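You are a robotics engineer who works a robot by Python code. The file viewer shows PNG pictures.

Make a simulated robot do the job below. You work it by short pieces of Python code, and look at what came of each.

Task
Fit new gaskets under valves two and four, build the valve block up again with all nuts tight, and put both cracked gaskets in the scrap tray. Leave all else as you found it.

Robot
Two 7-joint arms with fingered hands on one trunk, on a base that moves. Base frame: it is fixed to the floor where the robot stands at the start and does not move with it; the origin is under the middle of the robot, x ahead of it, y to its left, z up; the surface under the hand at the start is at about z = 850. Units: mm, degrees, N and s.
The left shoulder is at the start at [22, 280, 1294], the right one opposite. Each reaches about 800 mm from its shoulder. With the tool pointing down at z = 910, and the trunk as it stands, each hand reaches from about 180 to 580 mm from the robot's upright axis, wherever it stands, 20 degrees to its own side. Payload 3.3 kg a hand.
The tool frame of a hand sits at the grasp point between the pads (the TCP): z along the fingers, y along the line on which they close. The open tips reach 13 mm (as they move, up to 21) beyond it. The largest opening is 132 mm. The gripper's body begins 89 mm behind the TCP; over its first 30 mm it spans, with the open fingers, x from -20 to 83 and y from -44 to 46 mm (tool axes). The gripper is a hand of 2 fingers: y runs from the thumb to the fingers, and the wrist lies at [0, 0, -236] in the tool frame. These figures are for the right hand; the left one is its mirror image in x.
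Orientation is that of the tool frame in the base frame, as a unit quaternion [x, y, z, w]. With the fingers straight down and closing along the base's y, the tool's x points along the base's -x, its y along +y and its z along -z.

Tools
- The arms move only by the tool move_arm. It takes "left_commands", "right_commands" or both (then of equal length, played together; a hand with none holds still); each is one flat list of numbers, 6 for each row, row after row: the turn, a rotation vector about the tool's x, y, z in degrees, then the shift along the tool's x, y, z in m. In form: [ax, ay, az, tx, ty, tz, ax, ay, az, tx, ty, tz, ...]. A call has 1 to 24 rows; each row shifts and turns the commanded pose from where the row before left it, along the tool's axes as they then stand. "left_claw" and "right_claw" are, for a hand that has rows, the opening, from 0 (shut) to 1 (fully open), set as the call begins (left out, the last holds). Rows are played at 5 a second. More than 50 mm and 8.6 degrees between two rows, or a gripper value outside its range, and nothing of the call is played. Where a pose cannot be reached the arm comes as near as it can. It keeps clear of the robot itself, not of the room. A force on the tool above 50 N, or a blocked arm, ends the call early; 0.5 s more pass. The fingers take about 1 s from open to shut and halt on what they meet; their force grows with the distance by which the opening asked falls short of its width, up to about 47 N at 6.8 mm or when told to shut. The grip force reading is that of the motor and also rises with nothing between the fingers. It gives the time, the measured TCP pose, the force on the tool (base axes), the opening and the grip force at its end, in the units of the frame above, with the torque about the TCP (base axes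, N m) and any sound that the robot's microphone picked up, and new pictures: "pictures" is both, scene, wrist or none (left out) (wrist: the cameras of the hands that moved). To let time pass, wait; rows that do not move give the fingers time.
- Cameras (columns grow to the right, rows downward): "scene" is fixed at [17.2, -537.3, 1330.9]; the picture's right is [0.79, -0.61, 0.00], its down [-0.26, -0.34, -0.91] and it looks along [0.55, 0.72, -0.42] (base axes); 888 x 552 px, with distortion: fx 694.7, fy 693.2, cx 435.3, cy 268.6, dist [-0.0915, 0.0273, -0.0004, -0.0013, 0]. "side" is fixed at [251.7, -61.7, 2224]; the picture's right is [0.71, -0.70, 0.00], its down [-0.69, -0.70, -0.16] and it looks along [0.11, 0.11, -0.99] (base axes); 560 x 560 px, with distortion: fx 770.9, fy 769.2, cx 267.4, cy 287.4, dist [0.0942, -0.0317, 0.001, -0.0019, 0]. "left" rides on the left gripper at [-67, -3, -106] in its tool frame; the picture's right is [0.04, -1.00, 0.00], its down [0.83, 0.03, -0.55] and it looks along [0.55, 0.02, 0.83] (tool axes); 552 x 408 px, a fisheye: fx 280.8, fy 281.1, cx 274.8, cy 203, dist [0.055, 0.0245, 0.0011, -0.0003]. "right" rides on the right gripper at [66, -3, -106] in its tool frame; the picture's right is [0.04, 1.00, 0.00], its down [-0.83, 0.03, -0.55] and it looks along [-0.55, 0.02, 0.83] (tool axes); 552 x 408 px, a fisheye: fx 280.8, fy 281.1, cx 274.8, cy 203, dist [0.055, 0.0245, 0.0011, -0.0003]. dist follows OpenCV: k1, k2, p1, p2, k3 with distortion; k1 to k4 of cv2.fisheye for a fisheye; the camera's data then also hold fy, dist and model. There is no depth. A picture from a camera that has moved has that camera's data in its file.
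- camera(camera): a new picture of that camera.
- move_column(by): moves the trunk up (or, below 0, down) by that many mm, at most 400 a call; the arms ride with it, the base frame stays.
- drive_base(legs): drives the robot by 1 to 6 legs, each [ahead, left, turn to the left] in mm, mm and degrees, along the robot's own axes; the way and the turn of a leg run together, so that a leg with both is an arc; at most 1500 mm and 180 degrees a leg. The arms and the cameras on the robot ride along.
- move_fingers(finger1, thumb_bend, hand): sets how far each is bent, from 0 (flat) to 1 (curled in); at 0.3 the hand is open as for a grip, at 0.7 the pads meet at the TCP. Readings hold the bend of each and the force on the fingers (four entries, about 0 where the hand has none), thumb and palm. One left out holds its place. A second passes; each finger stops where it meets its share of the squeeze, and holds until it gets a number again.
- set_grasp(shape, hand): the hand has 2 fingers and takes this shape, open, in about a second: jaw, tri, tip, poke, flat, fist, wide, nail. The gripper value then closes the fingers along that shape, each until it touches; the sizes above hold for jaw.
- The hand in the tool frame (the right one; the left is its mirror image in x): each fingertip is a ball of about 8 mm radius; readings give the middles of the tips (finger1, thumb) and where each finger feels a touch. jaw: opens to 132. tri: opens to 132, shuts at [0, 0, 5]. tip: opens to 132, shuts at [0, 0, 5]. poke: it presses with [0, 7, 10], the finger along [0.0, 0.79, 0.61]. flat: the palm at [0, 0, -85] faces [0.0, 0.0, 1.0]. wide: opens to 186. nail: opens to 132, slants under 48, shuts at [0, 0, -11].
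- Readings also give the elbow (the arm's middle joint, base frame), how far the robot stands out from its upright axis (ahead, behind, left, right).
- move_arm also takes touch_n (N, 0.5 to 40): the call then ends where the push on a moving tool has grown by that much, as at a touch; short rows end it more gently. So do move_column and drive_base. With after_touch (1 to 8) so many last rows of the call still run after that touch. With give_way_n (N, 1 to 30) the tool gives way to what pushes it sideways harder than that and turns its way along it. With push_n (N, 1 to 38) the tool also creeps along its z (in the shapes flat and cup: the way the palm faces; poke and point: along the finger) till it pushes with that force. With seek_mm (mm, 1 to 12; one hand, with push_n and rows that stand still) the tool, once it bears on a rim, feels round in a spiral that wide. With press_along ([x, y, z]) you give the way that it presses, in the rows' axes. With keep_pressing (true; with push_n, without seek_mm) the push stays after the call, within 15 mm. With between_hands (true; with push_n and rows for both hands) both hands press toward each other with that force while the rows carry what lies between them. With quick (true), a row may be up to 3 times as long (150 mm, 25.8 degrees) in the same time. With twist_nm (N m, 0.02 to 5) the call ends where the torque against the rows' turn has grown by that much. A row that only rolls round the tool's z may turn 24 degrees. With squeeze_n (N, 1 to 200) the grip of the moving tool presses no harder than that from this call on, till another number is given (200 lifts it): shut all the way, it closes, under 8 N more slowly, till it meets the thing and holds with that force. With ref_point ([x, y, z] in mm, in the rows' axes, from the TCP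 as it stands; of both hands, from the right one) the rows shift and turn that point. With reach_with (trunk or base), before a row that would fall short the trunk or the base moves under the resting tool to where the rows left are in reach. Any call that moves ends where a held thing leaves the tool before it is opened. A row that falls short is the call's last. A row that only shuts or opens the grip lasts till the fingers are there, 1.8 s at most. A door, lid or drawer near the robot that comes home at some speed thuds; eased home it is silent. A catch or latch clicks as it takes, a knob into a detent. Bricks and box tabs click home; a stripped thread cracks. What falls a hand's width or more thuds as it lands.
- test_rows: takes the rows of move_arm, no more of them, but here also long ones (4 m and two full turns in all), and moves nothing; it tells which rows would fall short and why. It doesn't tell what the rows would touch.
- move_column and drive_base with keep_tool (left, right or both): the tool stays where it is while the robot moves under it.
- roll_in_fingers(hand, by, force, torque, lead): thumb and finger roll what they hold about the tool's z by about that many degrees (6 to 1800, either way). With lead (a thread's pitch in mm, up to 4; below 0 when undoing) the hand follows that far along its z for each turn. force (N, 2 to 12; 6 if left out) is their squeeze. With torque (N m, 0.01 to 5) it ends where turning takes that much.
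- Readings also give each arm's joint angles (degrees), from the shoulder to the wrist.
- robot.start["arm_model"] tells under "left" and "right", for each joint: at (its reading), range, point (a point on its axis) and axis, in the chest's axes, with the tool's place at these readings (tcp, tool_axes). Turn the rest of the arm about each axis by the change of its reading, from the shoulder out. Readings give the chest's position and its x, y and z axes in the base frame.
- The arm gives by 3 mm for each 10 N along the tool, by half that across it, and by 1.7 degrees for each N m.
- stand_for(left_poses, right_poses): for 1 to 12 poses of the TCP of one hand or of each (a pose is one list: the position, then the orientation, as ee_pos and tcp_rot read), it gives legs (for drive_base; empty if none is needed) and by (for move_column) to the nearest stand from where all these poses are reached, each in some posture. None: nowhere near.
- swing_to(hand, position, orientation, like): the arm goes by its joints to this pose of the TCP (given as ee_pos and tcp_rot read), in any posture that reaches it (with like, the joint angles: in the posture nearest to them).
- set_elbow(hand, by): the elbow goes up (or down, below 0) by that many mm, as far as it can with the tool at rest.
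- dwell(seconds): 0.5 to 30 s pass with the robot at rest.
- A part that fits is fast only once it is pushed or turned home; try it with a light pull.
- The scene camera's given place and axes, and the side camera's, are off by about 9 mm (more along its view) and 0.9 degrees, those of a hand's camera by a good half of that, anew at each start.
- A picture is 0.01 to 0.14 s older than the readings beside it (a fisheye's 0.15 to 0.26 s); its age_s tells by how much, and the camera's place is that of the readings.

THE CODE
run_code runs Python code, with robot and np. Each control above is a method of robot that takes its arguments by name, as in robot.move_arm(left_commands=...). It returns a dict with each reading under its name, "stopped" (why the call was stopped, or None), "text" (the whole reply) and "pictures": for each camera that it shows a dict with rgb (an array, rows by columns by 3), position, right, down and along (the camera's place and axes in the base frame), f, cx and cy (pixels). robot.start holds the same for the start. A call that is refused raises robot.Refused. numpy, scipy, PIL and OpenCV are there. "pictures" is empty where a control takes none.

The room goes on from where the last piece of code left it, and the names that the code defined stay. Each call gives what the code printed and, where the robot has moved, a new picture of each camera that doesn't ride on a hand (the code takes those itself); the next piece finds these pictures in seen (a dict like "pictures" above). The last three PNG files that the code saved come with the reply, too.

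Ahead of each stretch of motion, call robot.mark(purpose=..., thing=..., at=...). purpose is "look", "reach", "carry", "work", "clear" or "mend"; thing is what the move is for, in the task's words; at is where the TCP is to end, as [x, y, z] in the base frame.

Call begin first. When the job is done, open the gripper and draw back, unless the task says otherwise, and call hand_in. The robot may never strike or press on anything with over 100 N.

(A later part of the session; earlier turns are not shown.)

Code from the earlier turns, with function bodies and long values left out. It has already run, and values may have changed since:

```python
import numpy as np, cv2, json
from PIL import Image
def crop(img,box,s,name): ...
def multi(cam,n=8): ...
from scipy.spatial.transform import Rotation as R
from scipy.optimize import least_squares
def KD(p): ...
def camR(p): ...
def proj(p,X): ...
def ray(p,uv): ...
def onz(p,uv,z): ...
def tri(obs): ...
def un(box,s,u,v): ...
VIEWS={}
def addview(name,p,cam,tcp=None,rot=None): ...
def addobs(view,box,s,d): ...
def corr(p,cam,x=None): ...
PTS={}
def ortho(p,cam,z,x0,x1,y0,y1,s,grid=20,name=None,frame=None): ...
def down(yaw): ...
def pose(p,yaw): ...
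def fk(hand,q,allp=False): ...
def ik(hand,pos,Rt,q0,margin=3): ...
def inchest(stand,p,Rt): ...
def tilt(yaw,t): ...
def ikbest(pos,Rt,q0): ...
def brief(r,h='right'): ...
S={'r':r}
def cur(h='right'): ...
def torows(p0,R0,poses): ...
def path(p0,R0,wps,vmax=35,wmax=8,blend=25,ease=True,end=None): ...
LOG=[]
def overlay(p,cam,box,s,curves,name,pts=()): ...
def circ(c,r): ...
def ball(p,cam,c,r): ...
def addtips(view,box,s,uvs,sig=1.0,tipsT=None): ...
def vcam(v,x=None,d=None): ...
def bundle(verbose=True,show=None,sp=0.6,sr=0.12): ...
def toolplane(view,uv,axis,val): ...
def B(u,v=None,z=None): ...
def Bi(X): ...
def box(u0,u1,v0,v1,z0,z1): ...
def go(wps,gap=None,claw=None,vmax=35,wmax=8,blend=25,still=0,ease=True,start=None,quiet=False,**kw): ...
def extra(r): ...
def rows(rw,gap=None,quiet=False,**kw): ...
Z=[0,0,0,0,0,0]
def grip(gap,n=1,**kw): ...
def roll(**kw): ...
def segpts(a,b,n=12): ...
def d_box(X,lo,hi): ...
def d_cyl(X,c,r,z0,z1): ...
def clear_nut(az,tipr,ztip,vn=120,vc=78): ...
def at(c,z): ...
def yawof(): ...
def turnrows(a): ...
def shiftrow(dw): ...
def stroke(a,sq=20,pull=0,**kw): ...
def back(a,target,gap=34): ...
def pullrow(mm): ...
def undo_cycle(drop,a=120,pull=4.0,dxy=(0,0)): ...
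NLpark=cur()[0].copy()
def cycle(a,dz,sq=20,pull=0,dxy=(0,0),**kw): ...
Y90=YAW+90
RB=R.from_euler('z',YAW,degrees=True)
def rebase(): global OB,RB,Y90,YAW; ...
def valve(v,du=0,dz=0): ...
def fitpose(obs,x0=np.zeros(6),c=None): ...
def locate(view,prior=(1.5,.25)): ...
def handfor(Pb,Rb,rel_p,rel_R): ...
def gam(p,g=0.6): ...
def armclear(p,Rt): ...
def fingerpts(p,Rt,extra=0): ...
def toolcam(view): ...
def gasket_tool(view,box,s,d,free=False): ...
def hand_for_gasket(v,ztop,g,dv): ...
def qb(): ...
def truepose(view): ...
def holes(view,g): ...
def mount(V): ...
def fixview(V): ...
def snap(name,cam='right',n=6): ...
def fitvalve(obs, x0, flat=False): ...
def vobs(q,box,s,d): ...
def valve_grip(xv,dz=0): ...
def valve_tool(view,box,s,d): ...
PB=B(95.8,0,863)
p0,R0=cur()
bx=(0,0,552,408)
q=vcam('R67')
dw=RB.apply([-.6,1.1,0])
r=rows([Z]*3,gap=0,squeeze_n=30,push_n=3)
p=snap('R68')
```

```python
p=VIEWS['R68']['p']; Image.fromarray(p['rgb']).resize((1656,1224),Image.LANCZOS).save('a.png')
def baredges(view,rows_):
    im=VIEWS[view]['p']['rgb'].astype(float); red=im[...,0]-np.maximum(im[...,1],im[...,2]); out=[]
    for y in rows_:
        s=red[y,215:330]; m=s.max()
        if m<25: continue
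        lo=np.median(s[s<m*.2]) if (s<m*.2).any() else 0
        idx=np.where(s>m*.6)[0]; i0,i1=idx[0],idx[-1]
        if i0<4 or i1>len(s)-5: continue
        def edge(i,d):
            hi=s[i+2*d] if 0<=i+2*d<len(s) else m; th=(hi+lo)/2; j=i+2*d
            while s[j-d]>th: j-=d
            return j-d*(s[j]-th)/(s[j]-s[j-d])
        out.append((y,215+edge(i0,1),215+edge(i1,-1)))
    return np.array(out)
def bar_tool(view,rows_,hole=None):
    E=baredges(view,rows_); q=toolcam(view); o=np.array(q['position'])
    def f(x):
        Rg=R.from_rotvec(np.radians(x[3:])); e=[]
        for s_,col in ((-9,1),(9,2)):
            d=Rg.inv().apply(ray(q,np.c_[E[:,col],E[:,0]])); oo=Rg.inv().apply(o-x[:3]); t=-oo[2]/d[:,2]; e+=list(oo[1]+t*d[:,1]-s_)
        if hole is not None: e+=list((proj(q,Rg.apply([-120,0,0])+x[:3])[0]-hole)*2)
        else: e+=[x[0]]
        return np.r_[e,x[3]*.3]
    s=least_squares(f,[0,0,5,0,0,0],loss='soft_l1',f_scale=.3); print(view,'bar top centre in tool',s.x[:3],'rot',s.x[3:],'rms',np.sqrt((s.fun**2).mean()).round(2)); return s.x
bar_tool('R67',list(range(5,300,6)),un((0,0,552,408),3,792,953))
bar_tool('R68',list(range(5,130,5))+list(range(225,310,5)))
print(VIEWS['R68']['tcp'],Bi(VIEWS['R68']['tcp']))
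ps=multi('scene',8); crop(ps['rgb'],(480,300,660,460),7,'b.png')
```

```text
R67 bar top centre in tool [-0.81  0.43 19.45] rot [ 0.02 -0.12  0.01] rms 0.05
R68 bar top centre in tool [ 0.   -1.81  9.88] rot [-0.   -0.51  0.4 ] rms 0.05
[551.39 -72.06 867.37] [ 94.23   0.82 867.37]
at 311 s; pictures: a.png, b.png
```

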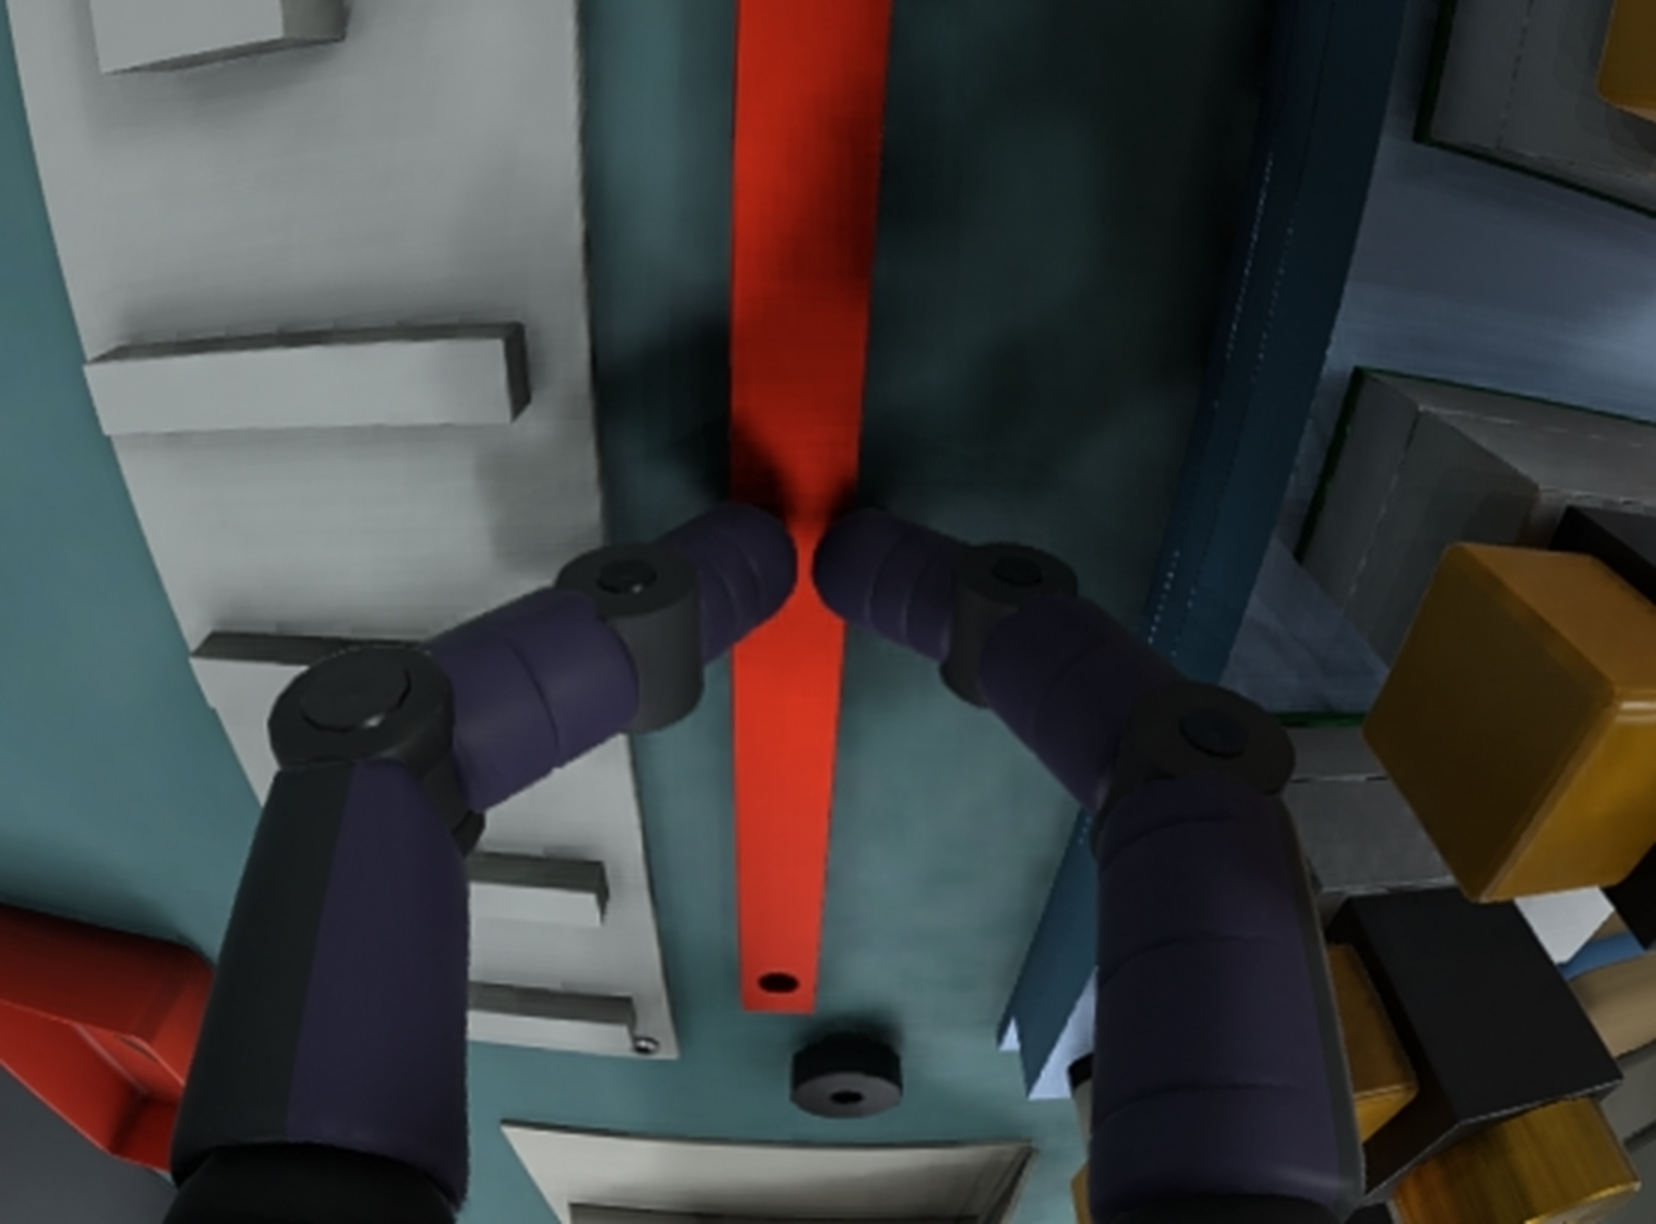

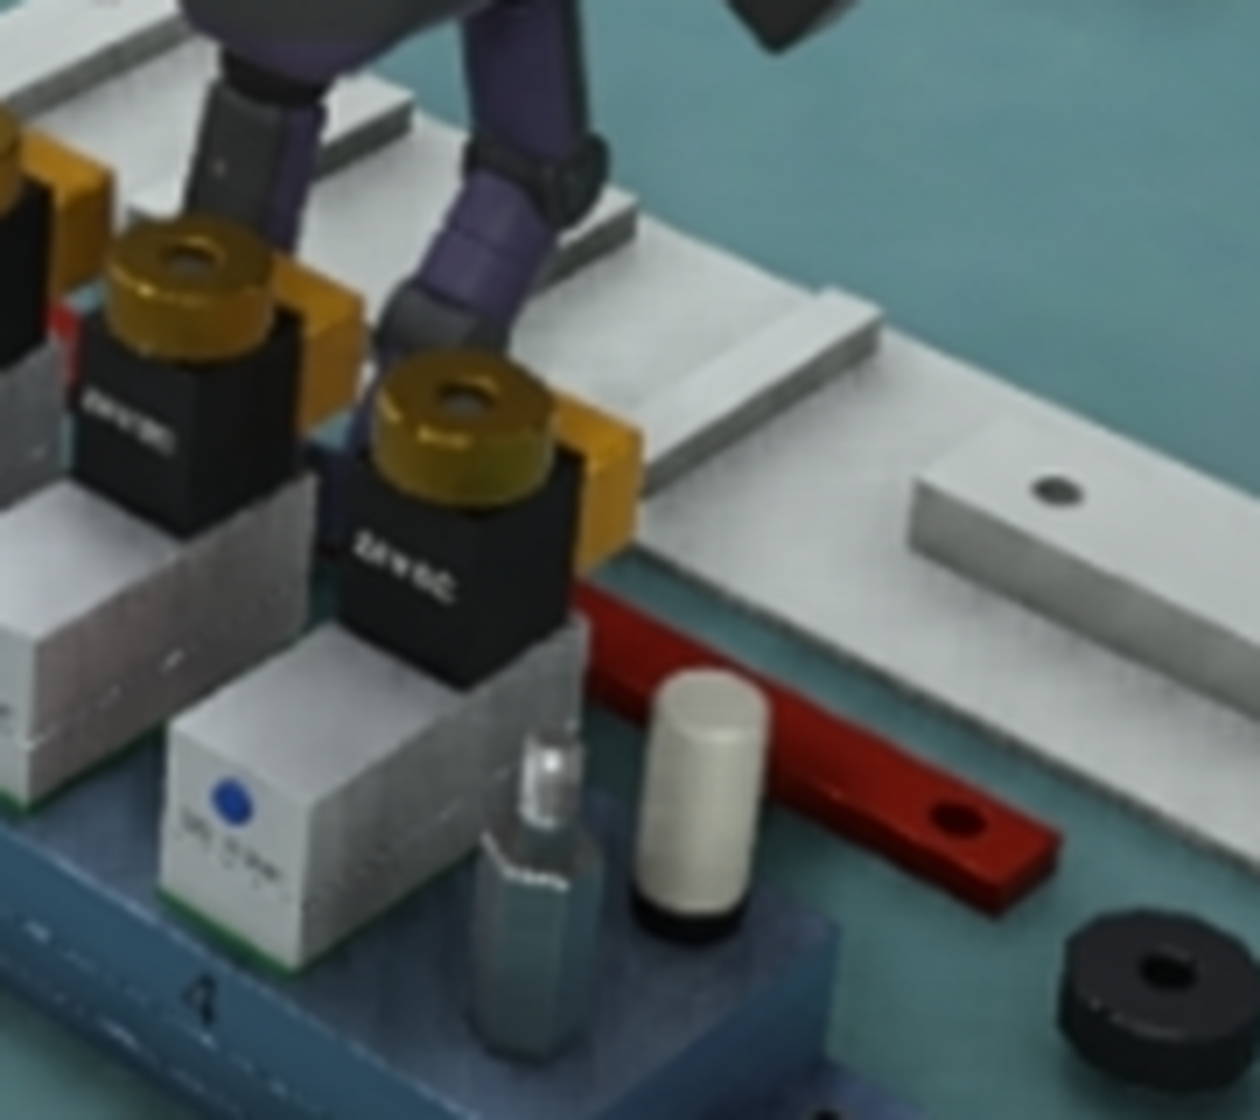

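```python
bx=(0,0,552,408)
for v,d in {'R52':{'dipT':(359,580),'dipF':(1235,620),'pipT':(145,748),'pipF':(1435,800),'pipT_out':(62,790),'pipF_out':(1511,840),'dipT_out':(296,598),'dipF_out':(1292,635)},
            'R67':{'dipT':(497,573),'dipF':(1134,580),'pipT':(252,710),'pipF':(1310,745),'pipT_out':(167,748),'pipF_out':(1384,785),'dipT_out':(430,580),'dipF_out':(1192,595)},
            'R68':{'dipT':(626,576),'dipF':(1017,571),'pipT':(355,697),'pipF':(1212,733),'pipT_out':(270,725),'pipF_out':(1295,758)}}.items():
    print(v,{k:toolplane(v,un(bx,3,*uv),0,10.5)[1:].round(1).tolist() for k,uv in d.items()})
```

```text
R52 {'dipT': [-52.1, -22.4], 'dipF': [51.0, -23.7], 'pipT': [-61.4, -53.1], 'pipF': [60.9, -53.6], 'pipT_out': [-67.1, -59.8], 'pipF_out': [66.9, -59.3], 'dipT_out': [-58.5, -26.7], 'dipF_out': [57.5, -26.5]}
R67 {'dipT': [-35.2, -19.9], 'dipF': [40.5, -15.7], 'pipT': [-52.6, -46.4], 'pipF': [50.3, -45.5], 'pipT_out': [-58.9, -52.8], 'pipF_out': [56.0, -51.3], 'dipT_out': [-42.9, -21.9], 'dipF_out': [47.3, -18.6]}
R68 {'dipT': [-19.7, -19.6], 'dipF': [25.8, -15.0], 'pipT': [-42.3, -43.3], 'pipF': [40.0, -43.7], 'pipT_out': [-49.3, -48.2], 'pipF_out': [47.6, -47.3]}
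at 311 s; pictures: none, as the robot has not moved
```

```python
robot.mark(purpose='mend',thing='clamp bar',at=[float(x) for x in B(95.9,0,849)])
p0=B(94.2,0.8,867.4); R0=cur()[1]
r=go([(at(p0,885),R0),(B(136,0,903),down(Y90))],start=(p0,R0),gap=40,vmax=22,blend=12)
r=robot.set_grasp(shape='nail',hand='right'); S['r']=r; LOG.append(r); brief(r)
r=go([(B(125,0,900),down(Y90)),(B(95.9,0,888),down(Y90)),(B(95.9,0,864),down(Y90))],gap=27,vmax=10,blend=12,still=2)
print(Bi(cur()[0]),r['right_fingertips'])
p=snap('R69'); Image.fromarray(p['rgb']).resize((1656,1224),Image.LANCZOS).save('a.png')
```

```text
t 312.9 stop None pos [593.7, -71.9, 901.4] rot [ 0.13  0.26 94.62] F [0.0, 0.5, -0.7] M [0.02, 0.01, -0.01] gap 39.4 grip 0.0 q [96.5, 33.1, -122.2, 87.5, -61.4, 6.4, -30.7]
t 313.8 stop None pos [593.8, -72.0, 901.4] rot [ 0.13  0.26 94.62] F [1.2, 0.6, -0.7] M [0.0, -0.01, -0.02] gap 124.4 grip 0.0 q [96.5, 33.1, -122.2, 87.5, -61.4, 6.4, -30.7]
t 316.4 stop None pos [554.7, -70.7, 863.8] rot [-0.26 -0.26 94.78] F [0.3, 0.0, 0.5] M [-0.03, -0.01, 0.0] gap 25.4 grip 0.1 q [91.3, 36.1, -122.2, 96.2, -58.1, -3.1, -26.0]
[ 97.64   1.9  863.8 ] [[0.0, 16.0, -13.3], [0.0, -20.3, -12.0]]
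at 316 s; pictures: scene, side, a.png
```

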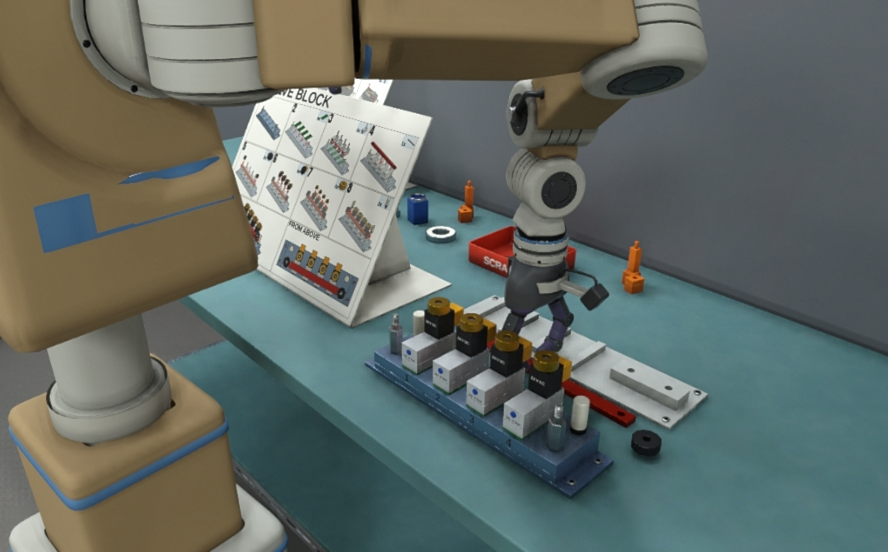

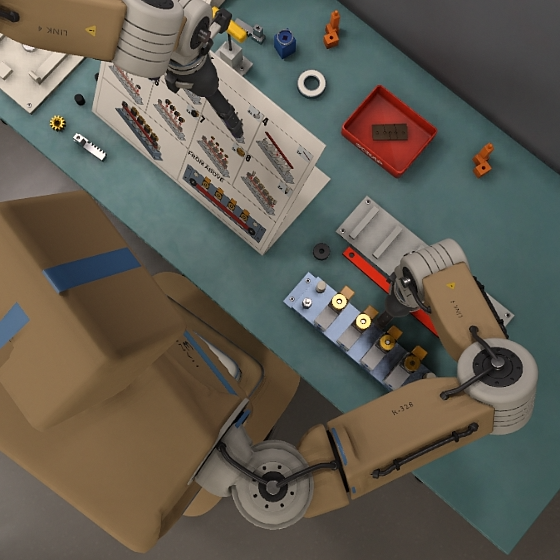

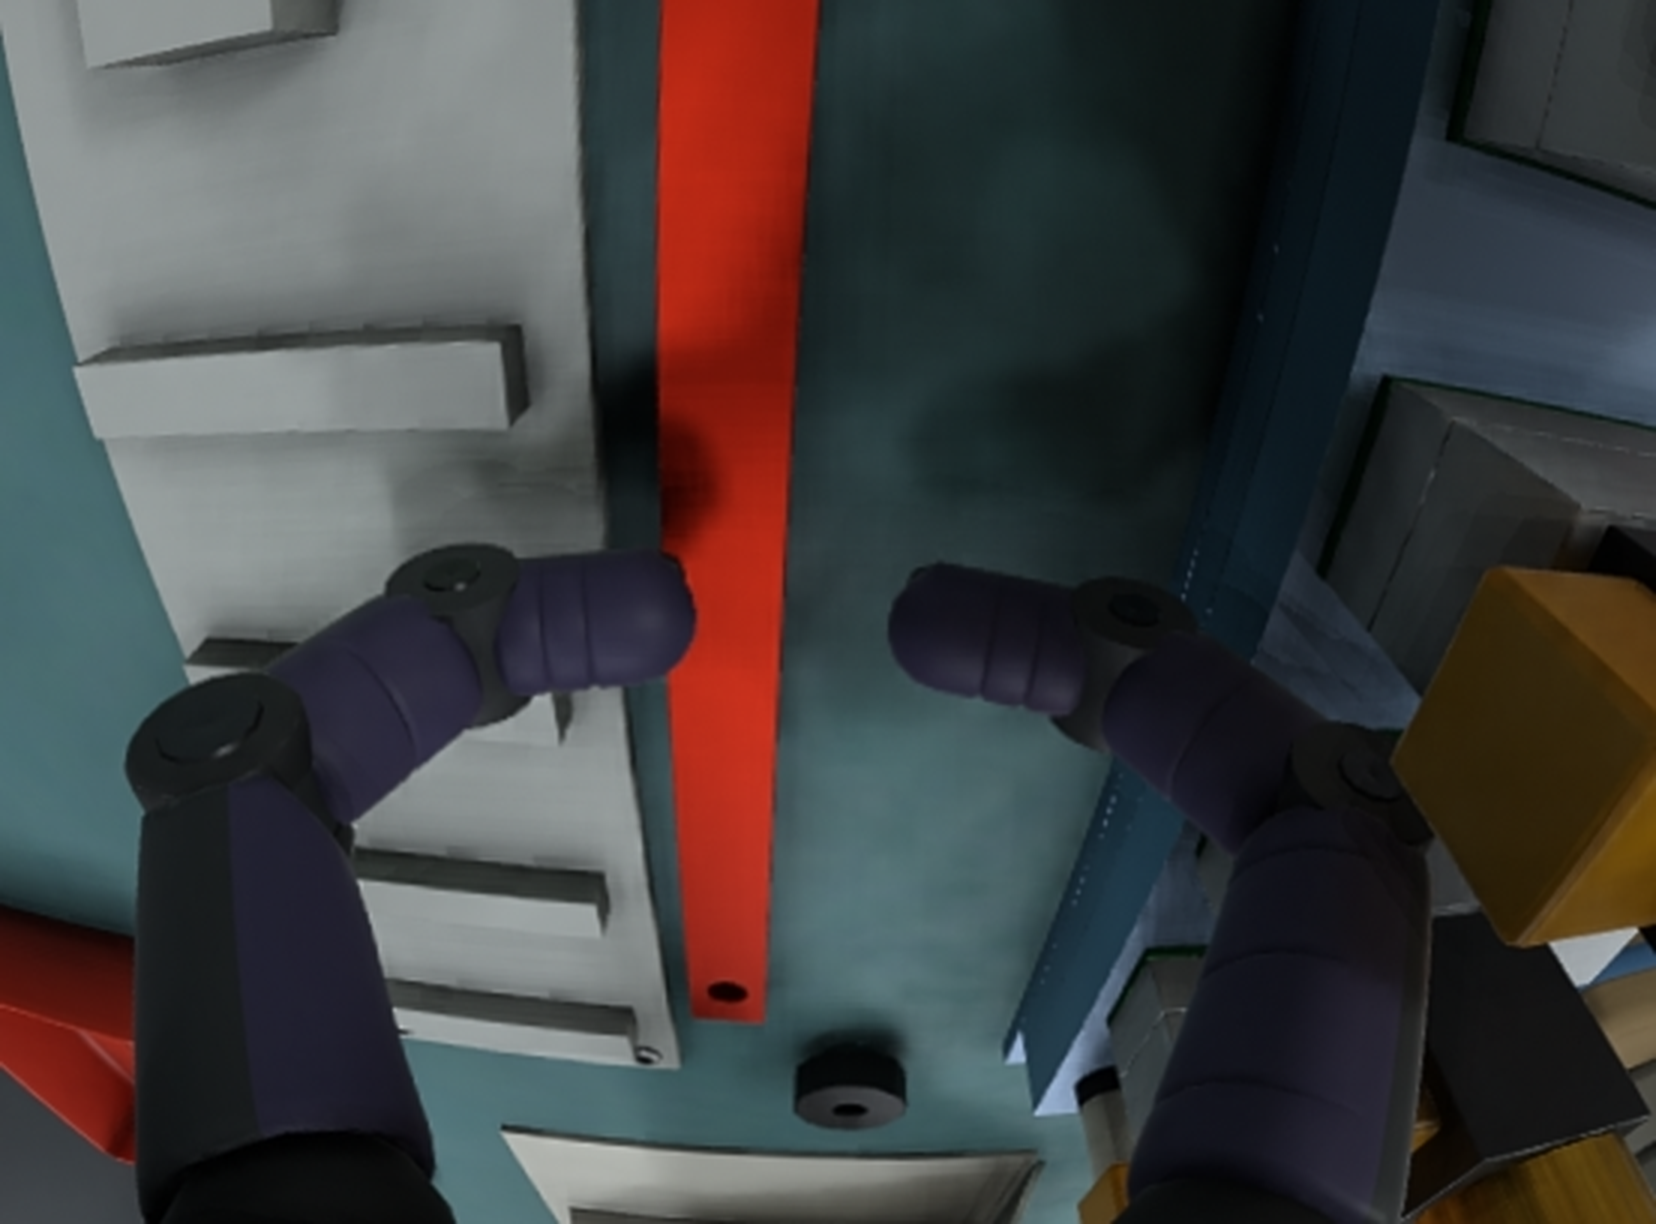

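```python
for r in LOG[-3:]:
    print([l for l in r['text'].split('\n') if 'sound' in l.lower() or 'thud' in l.lower() or 'heard' in l.lower()])
bx=(0,0,552,408)
addobs('R69',bx,3,{'tLf':(648,1056),'kLr':(1035,1114),'pLr':(1005,1062),'g3rr':(1384,376),'g4rl':(1448,140)})
locate('R69',prior=(2.5,.3))
b=bar_tool('R69',list(range(5,140,5))+list(range(235,320,5)),un(bx,3,727,992))
P_,R_=truepose('R69'); print('bar centre',Bi(P_+R_.apply(b[:3])), 'ends',[Bi(P_+R_.apply(b[:3]+R.from_rotvec(np.radians(b[3:])).apply([x,0,0]))).round(1) for x in(-120,120)])
q=vcam('R69')
for uv in [(574,0),(585,250),(599,470),(636,800),(679,1066)]: print('plate edge top',Bi(onz(q,un(bx,3,*uv),855)[0]).round(1))
p=VIEWS['R69']['p']; crop(gam(p,.6)['rgb'] if isinstance(gam(p,.6),dict) else gam(p,.6),(140,120,340,260),8,'a.png')
ps=multi('scene',10); crop(ps['rgb'],(570,370,710,450),10,'b.png')
```

```text
[]
[]
[]
R69 corr [ 0.47 -0.28  0.58 -0.28  0.35  0.3 ] rms px 0.51 true tcp in block [ 96.38   1.46 863.9 ]
R69 bar top centre in tool [  3.27 -11.4    5.64] rot [ 0.03 -0.45  1.43] rms 0.04
bar centre [107.79  -1.75 858.26] ends [array([110.1, 118.2, 859. ]), array([ 105.5, -121.7,  857.6])]
plate edge top [126.5 -71.4 855. ]
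plate edge top [126.1 -40.3 855. ]
plate edge top [126.1  -9.  855. ]
plate edge top [125.9  57.9 855. ]
plate edge top [125.5 167.5 855. ]
at 316 s; pictures: a.png, b.png
```

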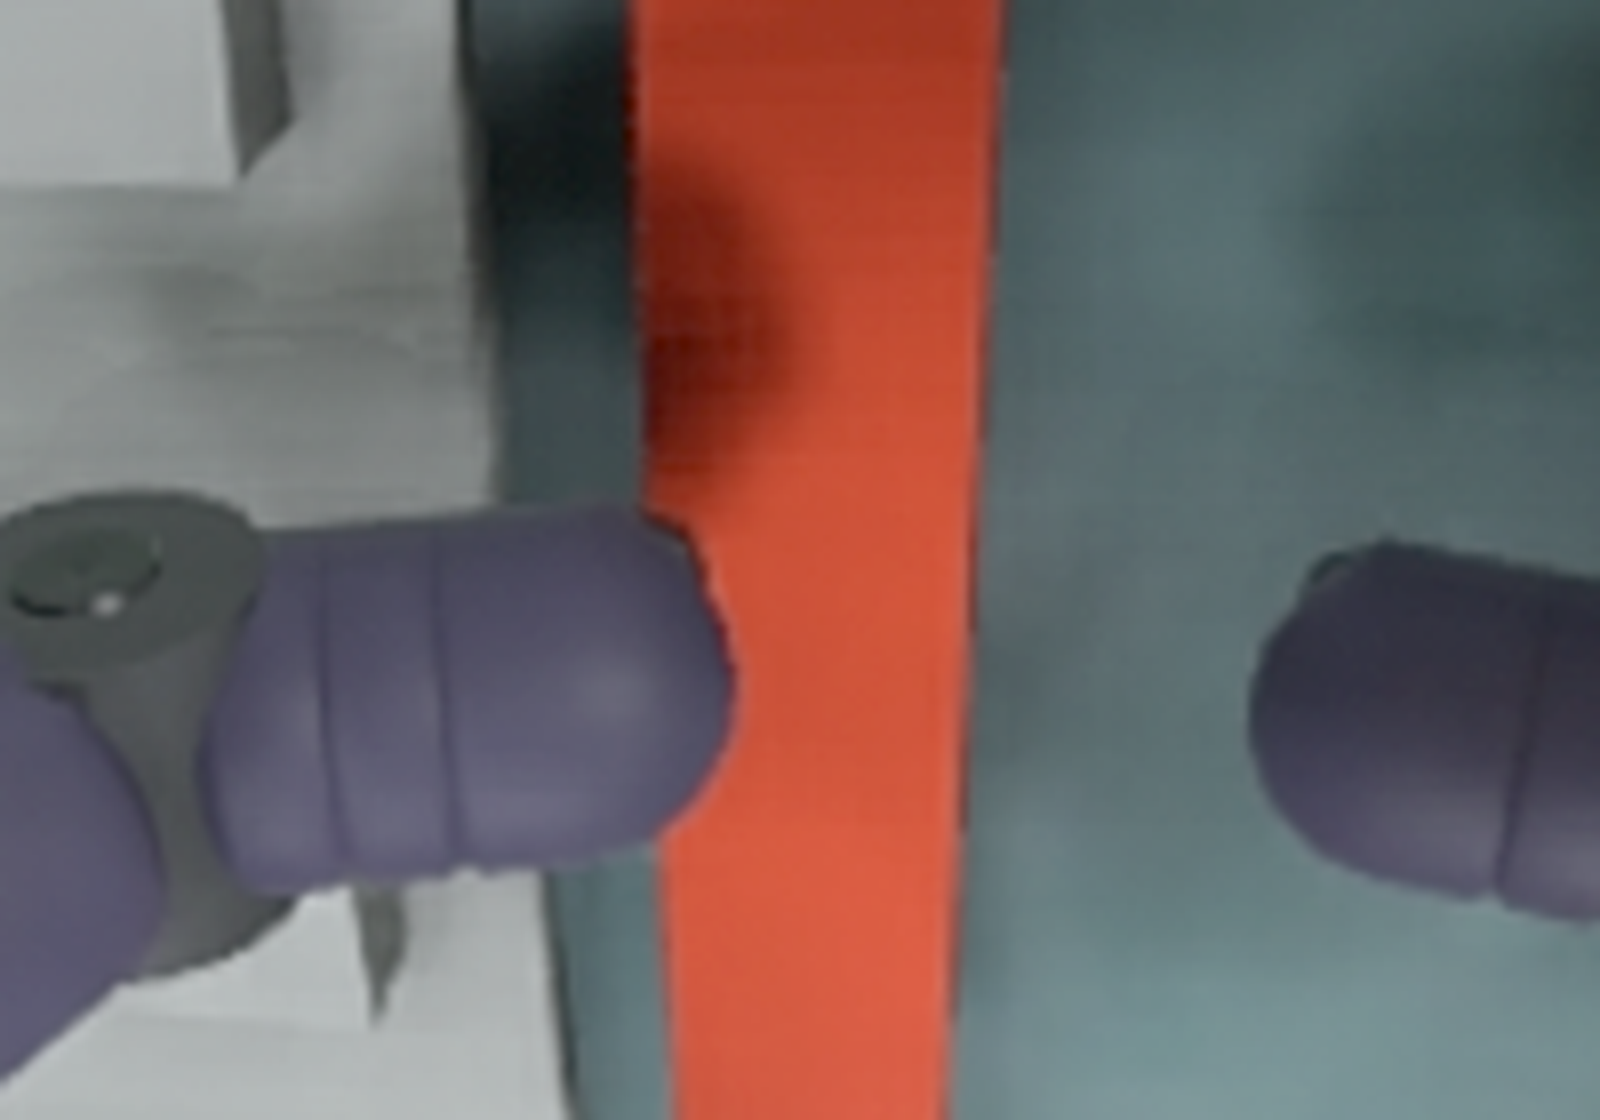

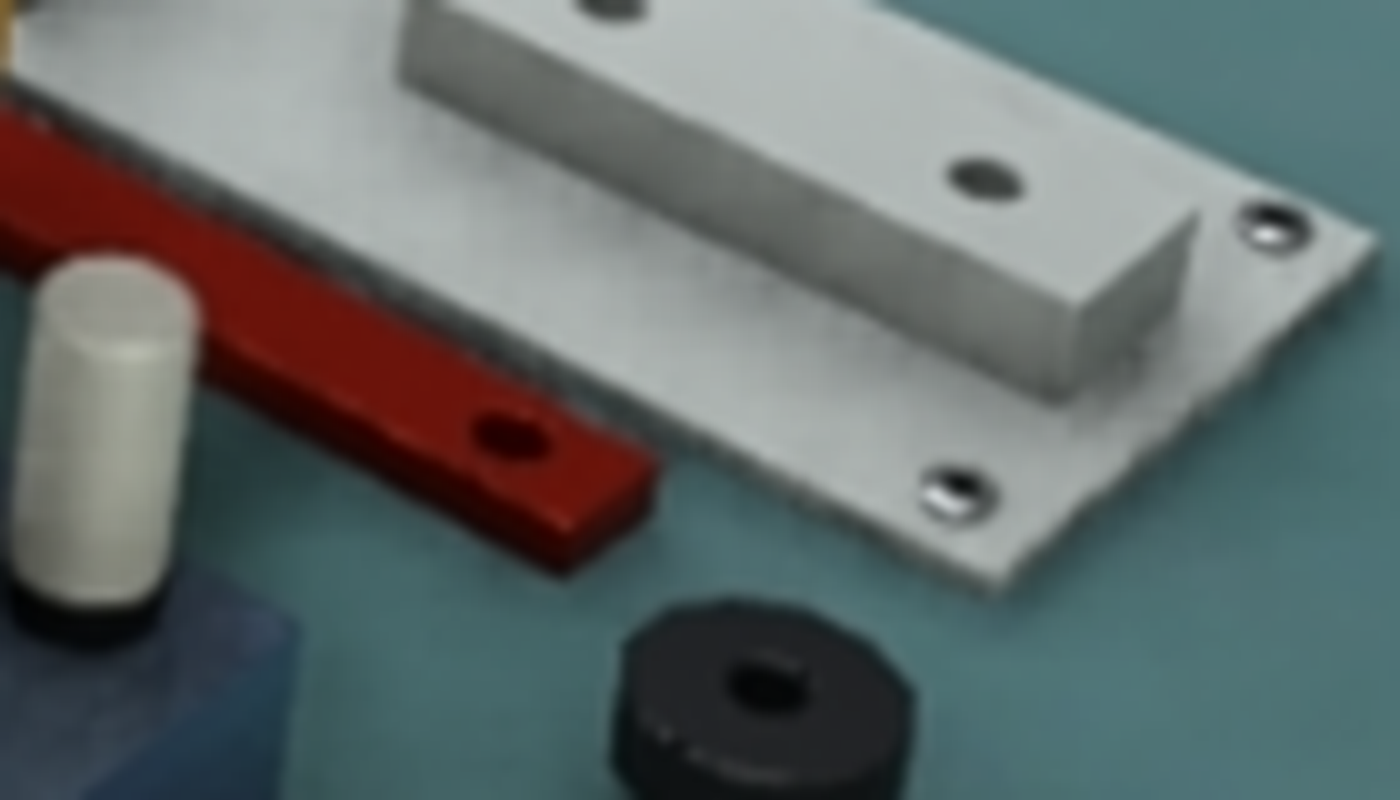

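```python
robot.mark(purpose='mend',thing='clamp bar',at=[float(x) for x in B(104.5,-1.7,846.5)])
r=go([(B(104.6,-1.4,855),down(Y90-1.1))],start=truepose('R69'),gap=29,vmax=7,still=2)
print(Bi(cur()[0]),r['right_fingertips'])
p=snap('R70'); crop(gam(p,.6)['rgb'] if isinstance(gam(p,.6),dict) else gam(p,.6),(140,120,340,260),8,'a.png')
b=bar_tool('R70',list(range(5,140,5))+list(range(240,320,5)))
```

```text
t 317.5 stop None pos [562.3, -73.1, 856.5] rot [-0.13 -0.26 93.56] F [0.3, 0.0, -0.1] M [0.01, -0.01, 0.01] gap 28.3 grip 0.0 q [90.0, 35.2, -122.4, 92.3, -57.1, -2.0, -27.4]
[105.02  -1.1  856.5 ] [[-0.2, 22.4, -10.6], [0.7, -22.3, -11.0]]
R70 bar top centre in tool [ 0.   -2.18 -2.37] rot [-0.   -0.19  0.46] rms 0.04
at 318 s; pictures: scene, side, a.png
```

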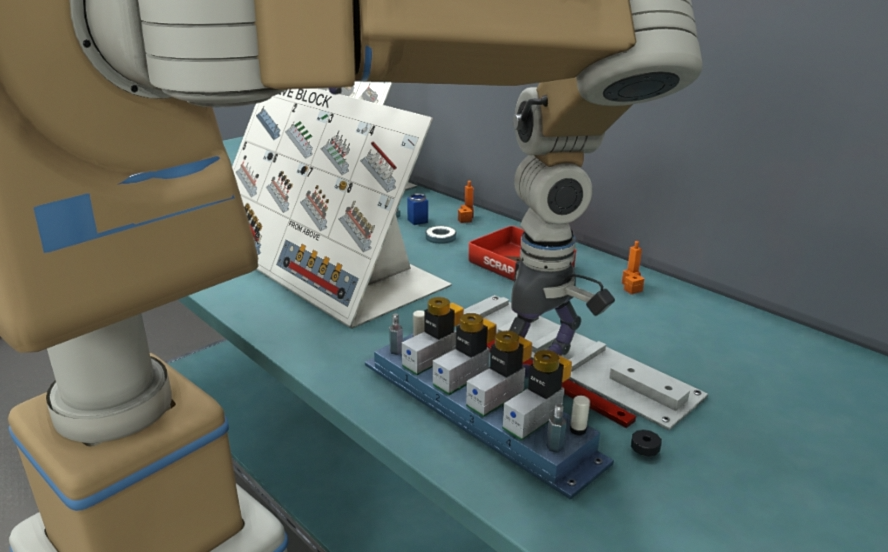

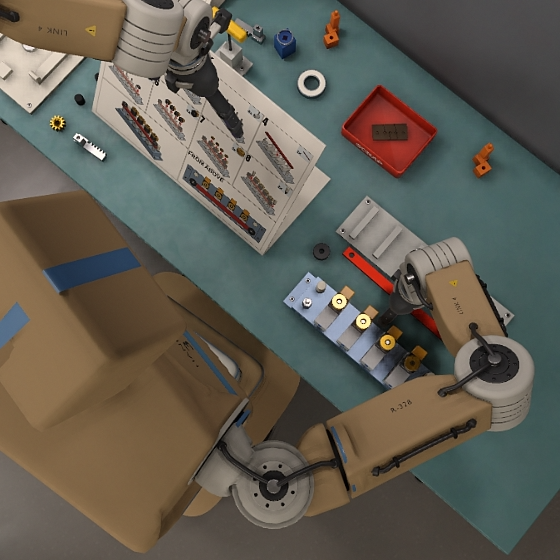

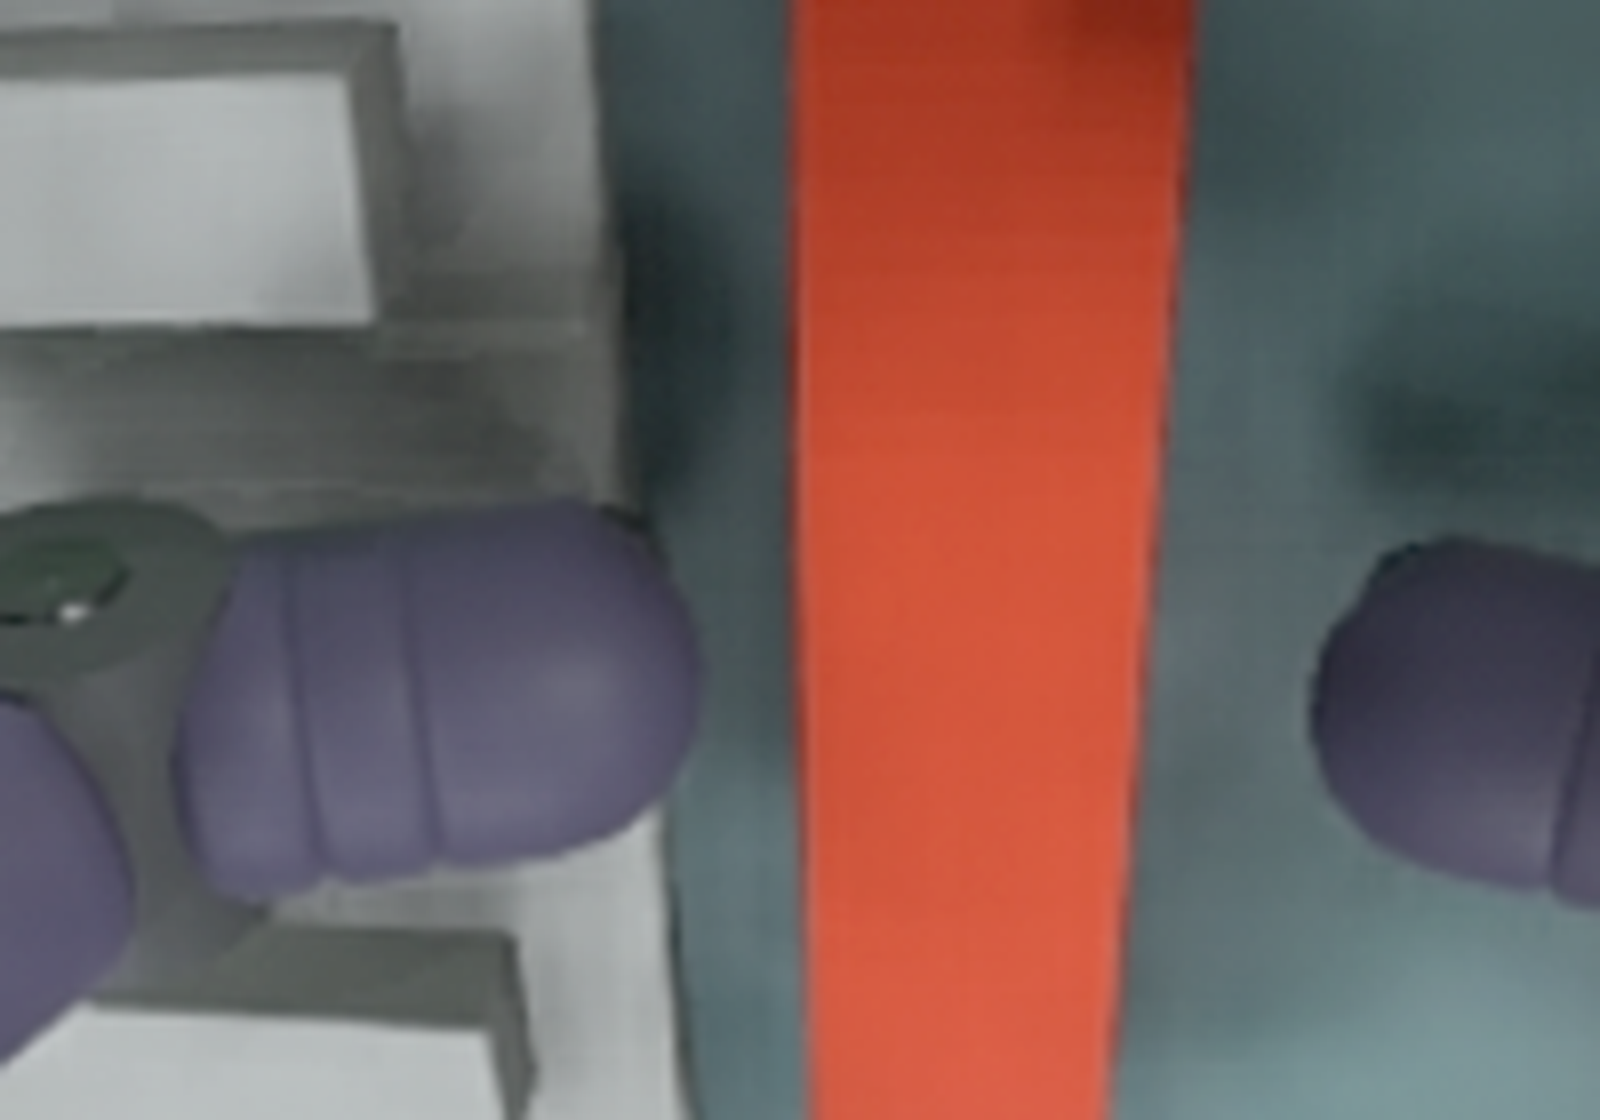

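```python
r=rows([[0,0,0,0,.003,0]]*3+[Z]*3,push_n=5)
print(Bi(cur()[0]),r['right_fingertips'],r['right_finger forces'])
p=snap('R71'); crop(gam(p,.6)['rgb'] if isinstance(gam(p,.6),dict) else gam(p,.6),(140,120,340,260),8,'a.png')
b=bar_tool('R71',list(range(5,140,5))+list(range(245,325,5)))
```

```text
t 318.9 stop None pos [553.7, -72.9, 849.5] rot [-0.26 -0.39 93.56] F [0.4, 0.1, 4.0] M [0.01, -0.1, 0.0] gap 28.9 grip 0.0 q [89.1, 35.9, -122.4, 94.3, -56.5, -4.0, -26.5]
[ 96.47  -0.21 849.5 ] [[-0.2, 22.4, -10.6], [-0.1, -23.0, -11.6]] [0.5, 0.1, 0.1, 0.0, 4.3, 0.1]
R71 bar top centre in tool [-0.   -6.73 -7.94] rot [-0.   -0.31  0.55] rms 0.04
at 319 s; pictures: scene, side, a.png
```

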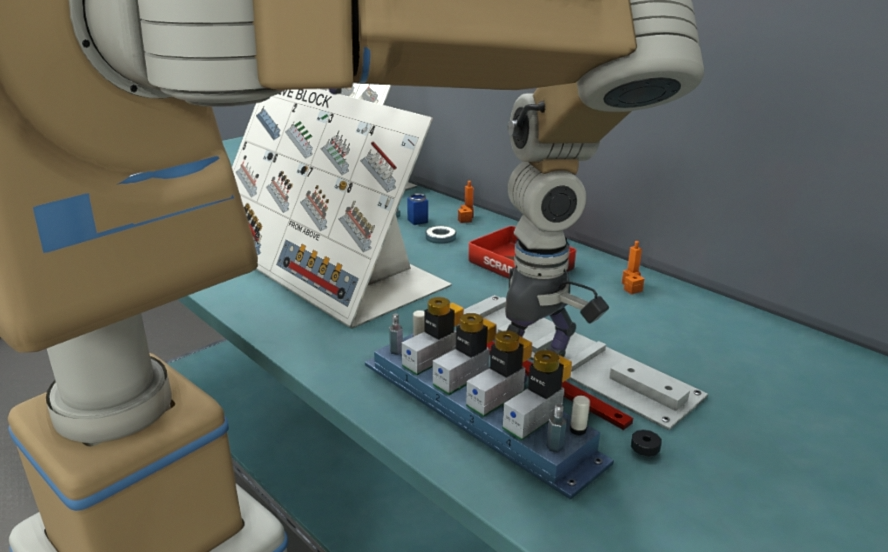

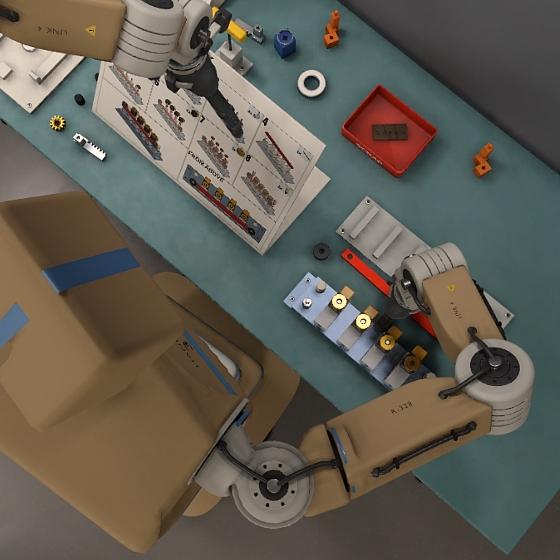

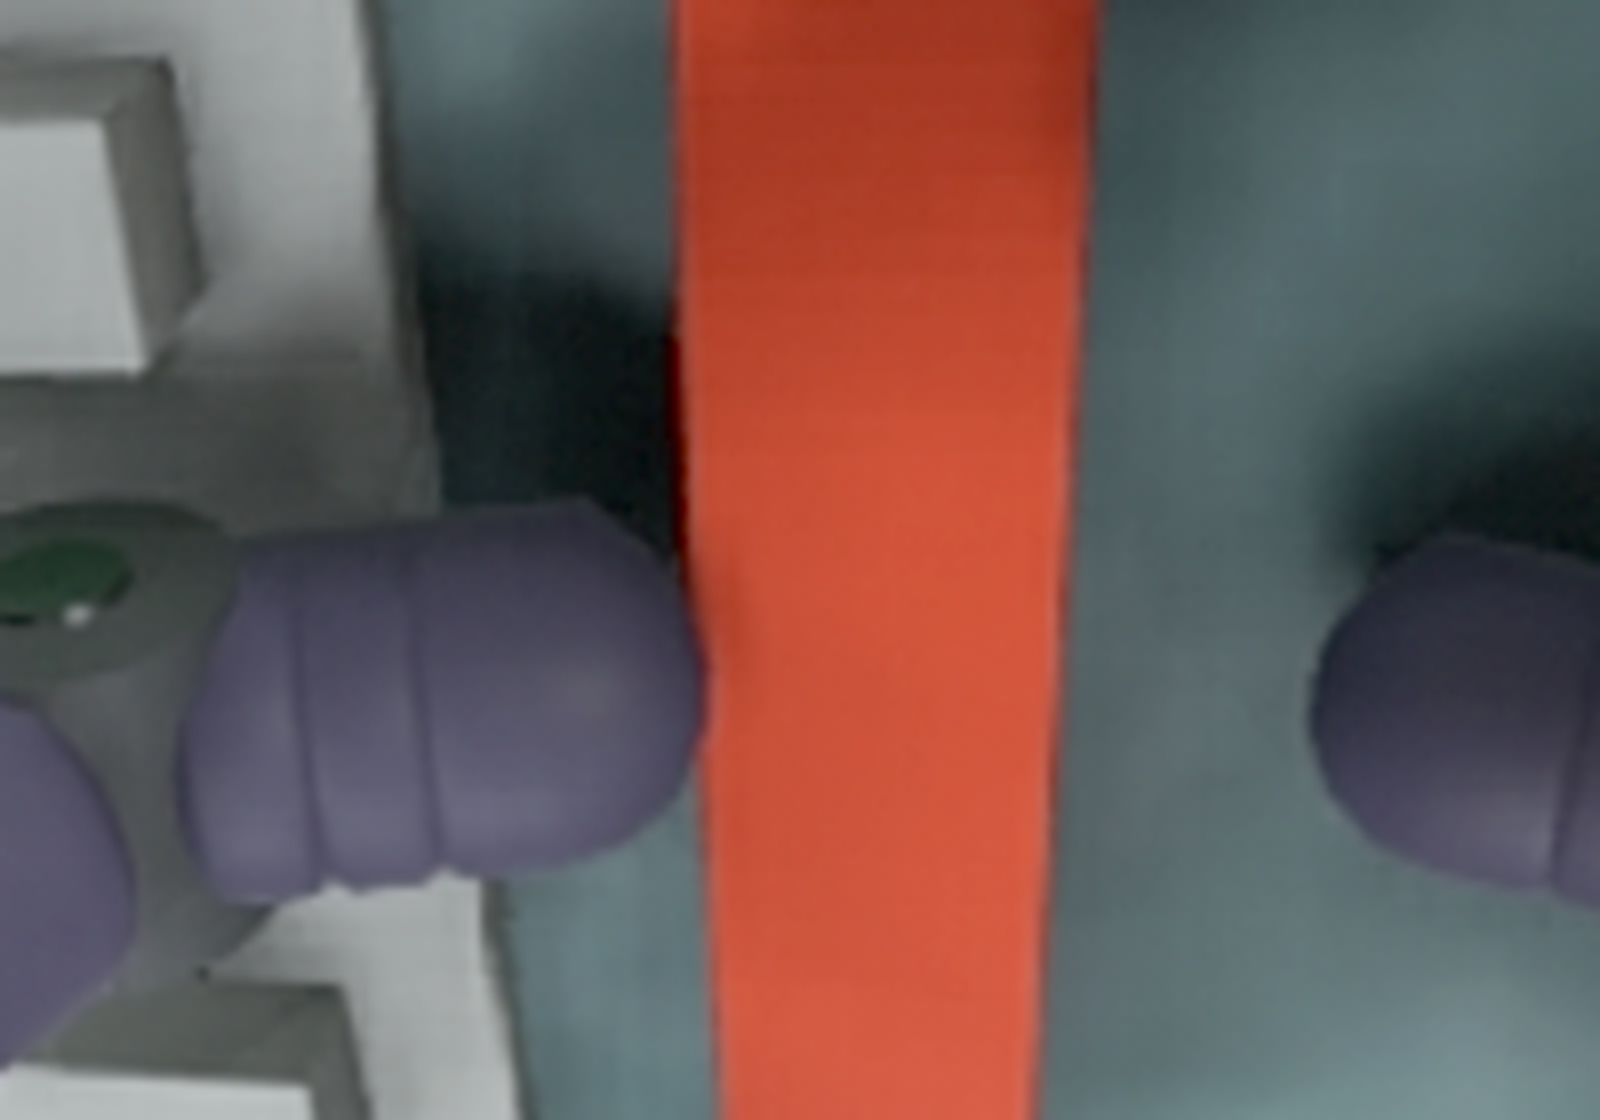

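```python
r=rows([[0,0,0,0,.002,0],Z,Z],push_n=8)
print(Bi(cur()[0]),r['right_fingertips'],r['right_finger forces'])
r=rows([Z]*3,gap=0,squeeze_n=15,push_n=7)
print(Bi(cur()[0]),r['right_fingertips'],r['right_finger forces'])
p=snap('R72'); crop(gam(p,.6)['rgb'] if isinstance(gam(p,.6),dict) else gam(p,.6),(170,120,370,260),8,'a.png')
b=bar_tool('R72',list(range(5,140,5))+list(range(245,325,5)))
if b[2]<-6 and abs(b[1])<2:
    robot.mark(purpose='carry',thing='clamp bar',at=[float(x) for x in B(-16,0,912)])
    r=rows([pullrow(5),pullrow(8),pullrow(8),Z]); print(Bi(cur()[0]),r['right_fingertips'],r['right_finger forces'])
    p=snap('R73'); Image.fromarray(p['rgb']).resize((1656,1224),Image.LANCZOS).save('b.png')
    b=bar_tool('R73',list(range(5,140,5))+list(range(245,325,5)))
```

```text
t 319.9 stop None pos [552.6, -73.8, 850.2] rot [-0.26 -0.51 93.56] F [3.7, -2.1, 7.8] M [-0.01, -0.05, -0.01] gap 28.5 grip 0.1 q [89.1, 36.1, -122.4, 94.6, -56.5, -4.2, -26.4]
[ 95.3   -1.02 850.2 ] [[-0.2, 22.4, -10.6], [-0.1, -23.0, -11.6]] [3.0, 0.1, 0.0, 0.0, 6.8, 0.0]
t 321.9 stop None pos [552.2, -74.0, 847.6] rot [-0.26 -0.51 93.49] F [1.5, -1.5, 5.8] M [0.01, -0.08, 0.04] gap 9.7 grip 14.8 q [88.9, 36.0, -122.4, 94.5, -56.4, -4.3, -26.4]
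[ 94.88  -1.19 847.6 ] [[0.0, 7.4, -10.5], [0.1, -19.8, -11.8]] [14.6, 0.1, 0.0, 0.0, 17.6, 0.1]
R72 bar top centre in tool [-0.   -6.45 -9.1 ] rot [-0.   -0.22  0.38] rms 0.05
at 322 s; pictures: scene, side, a.png
```

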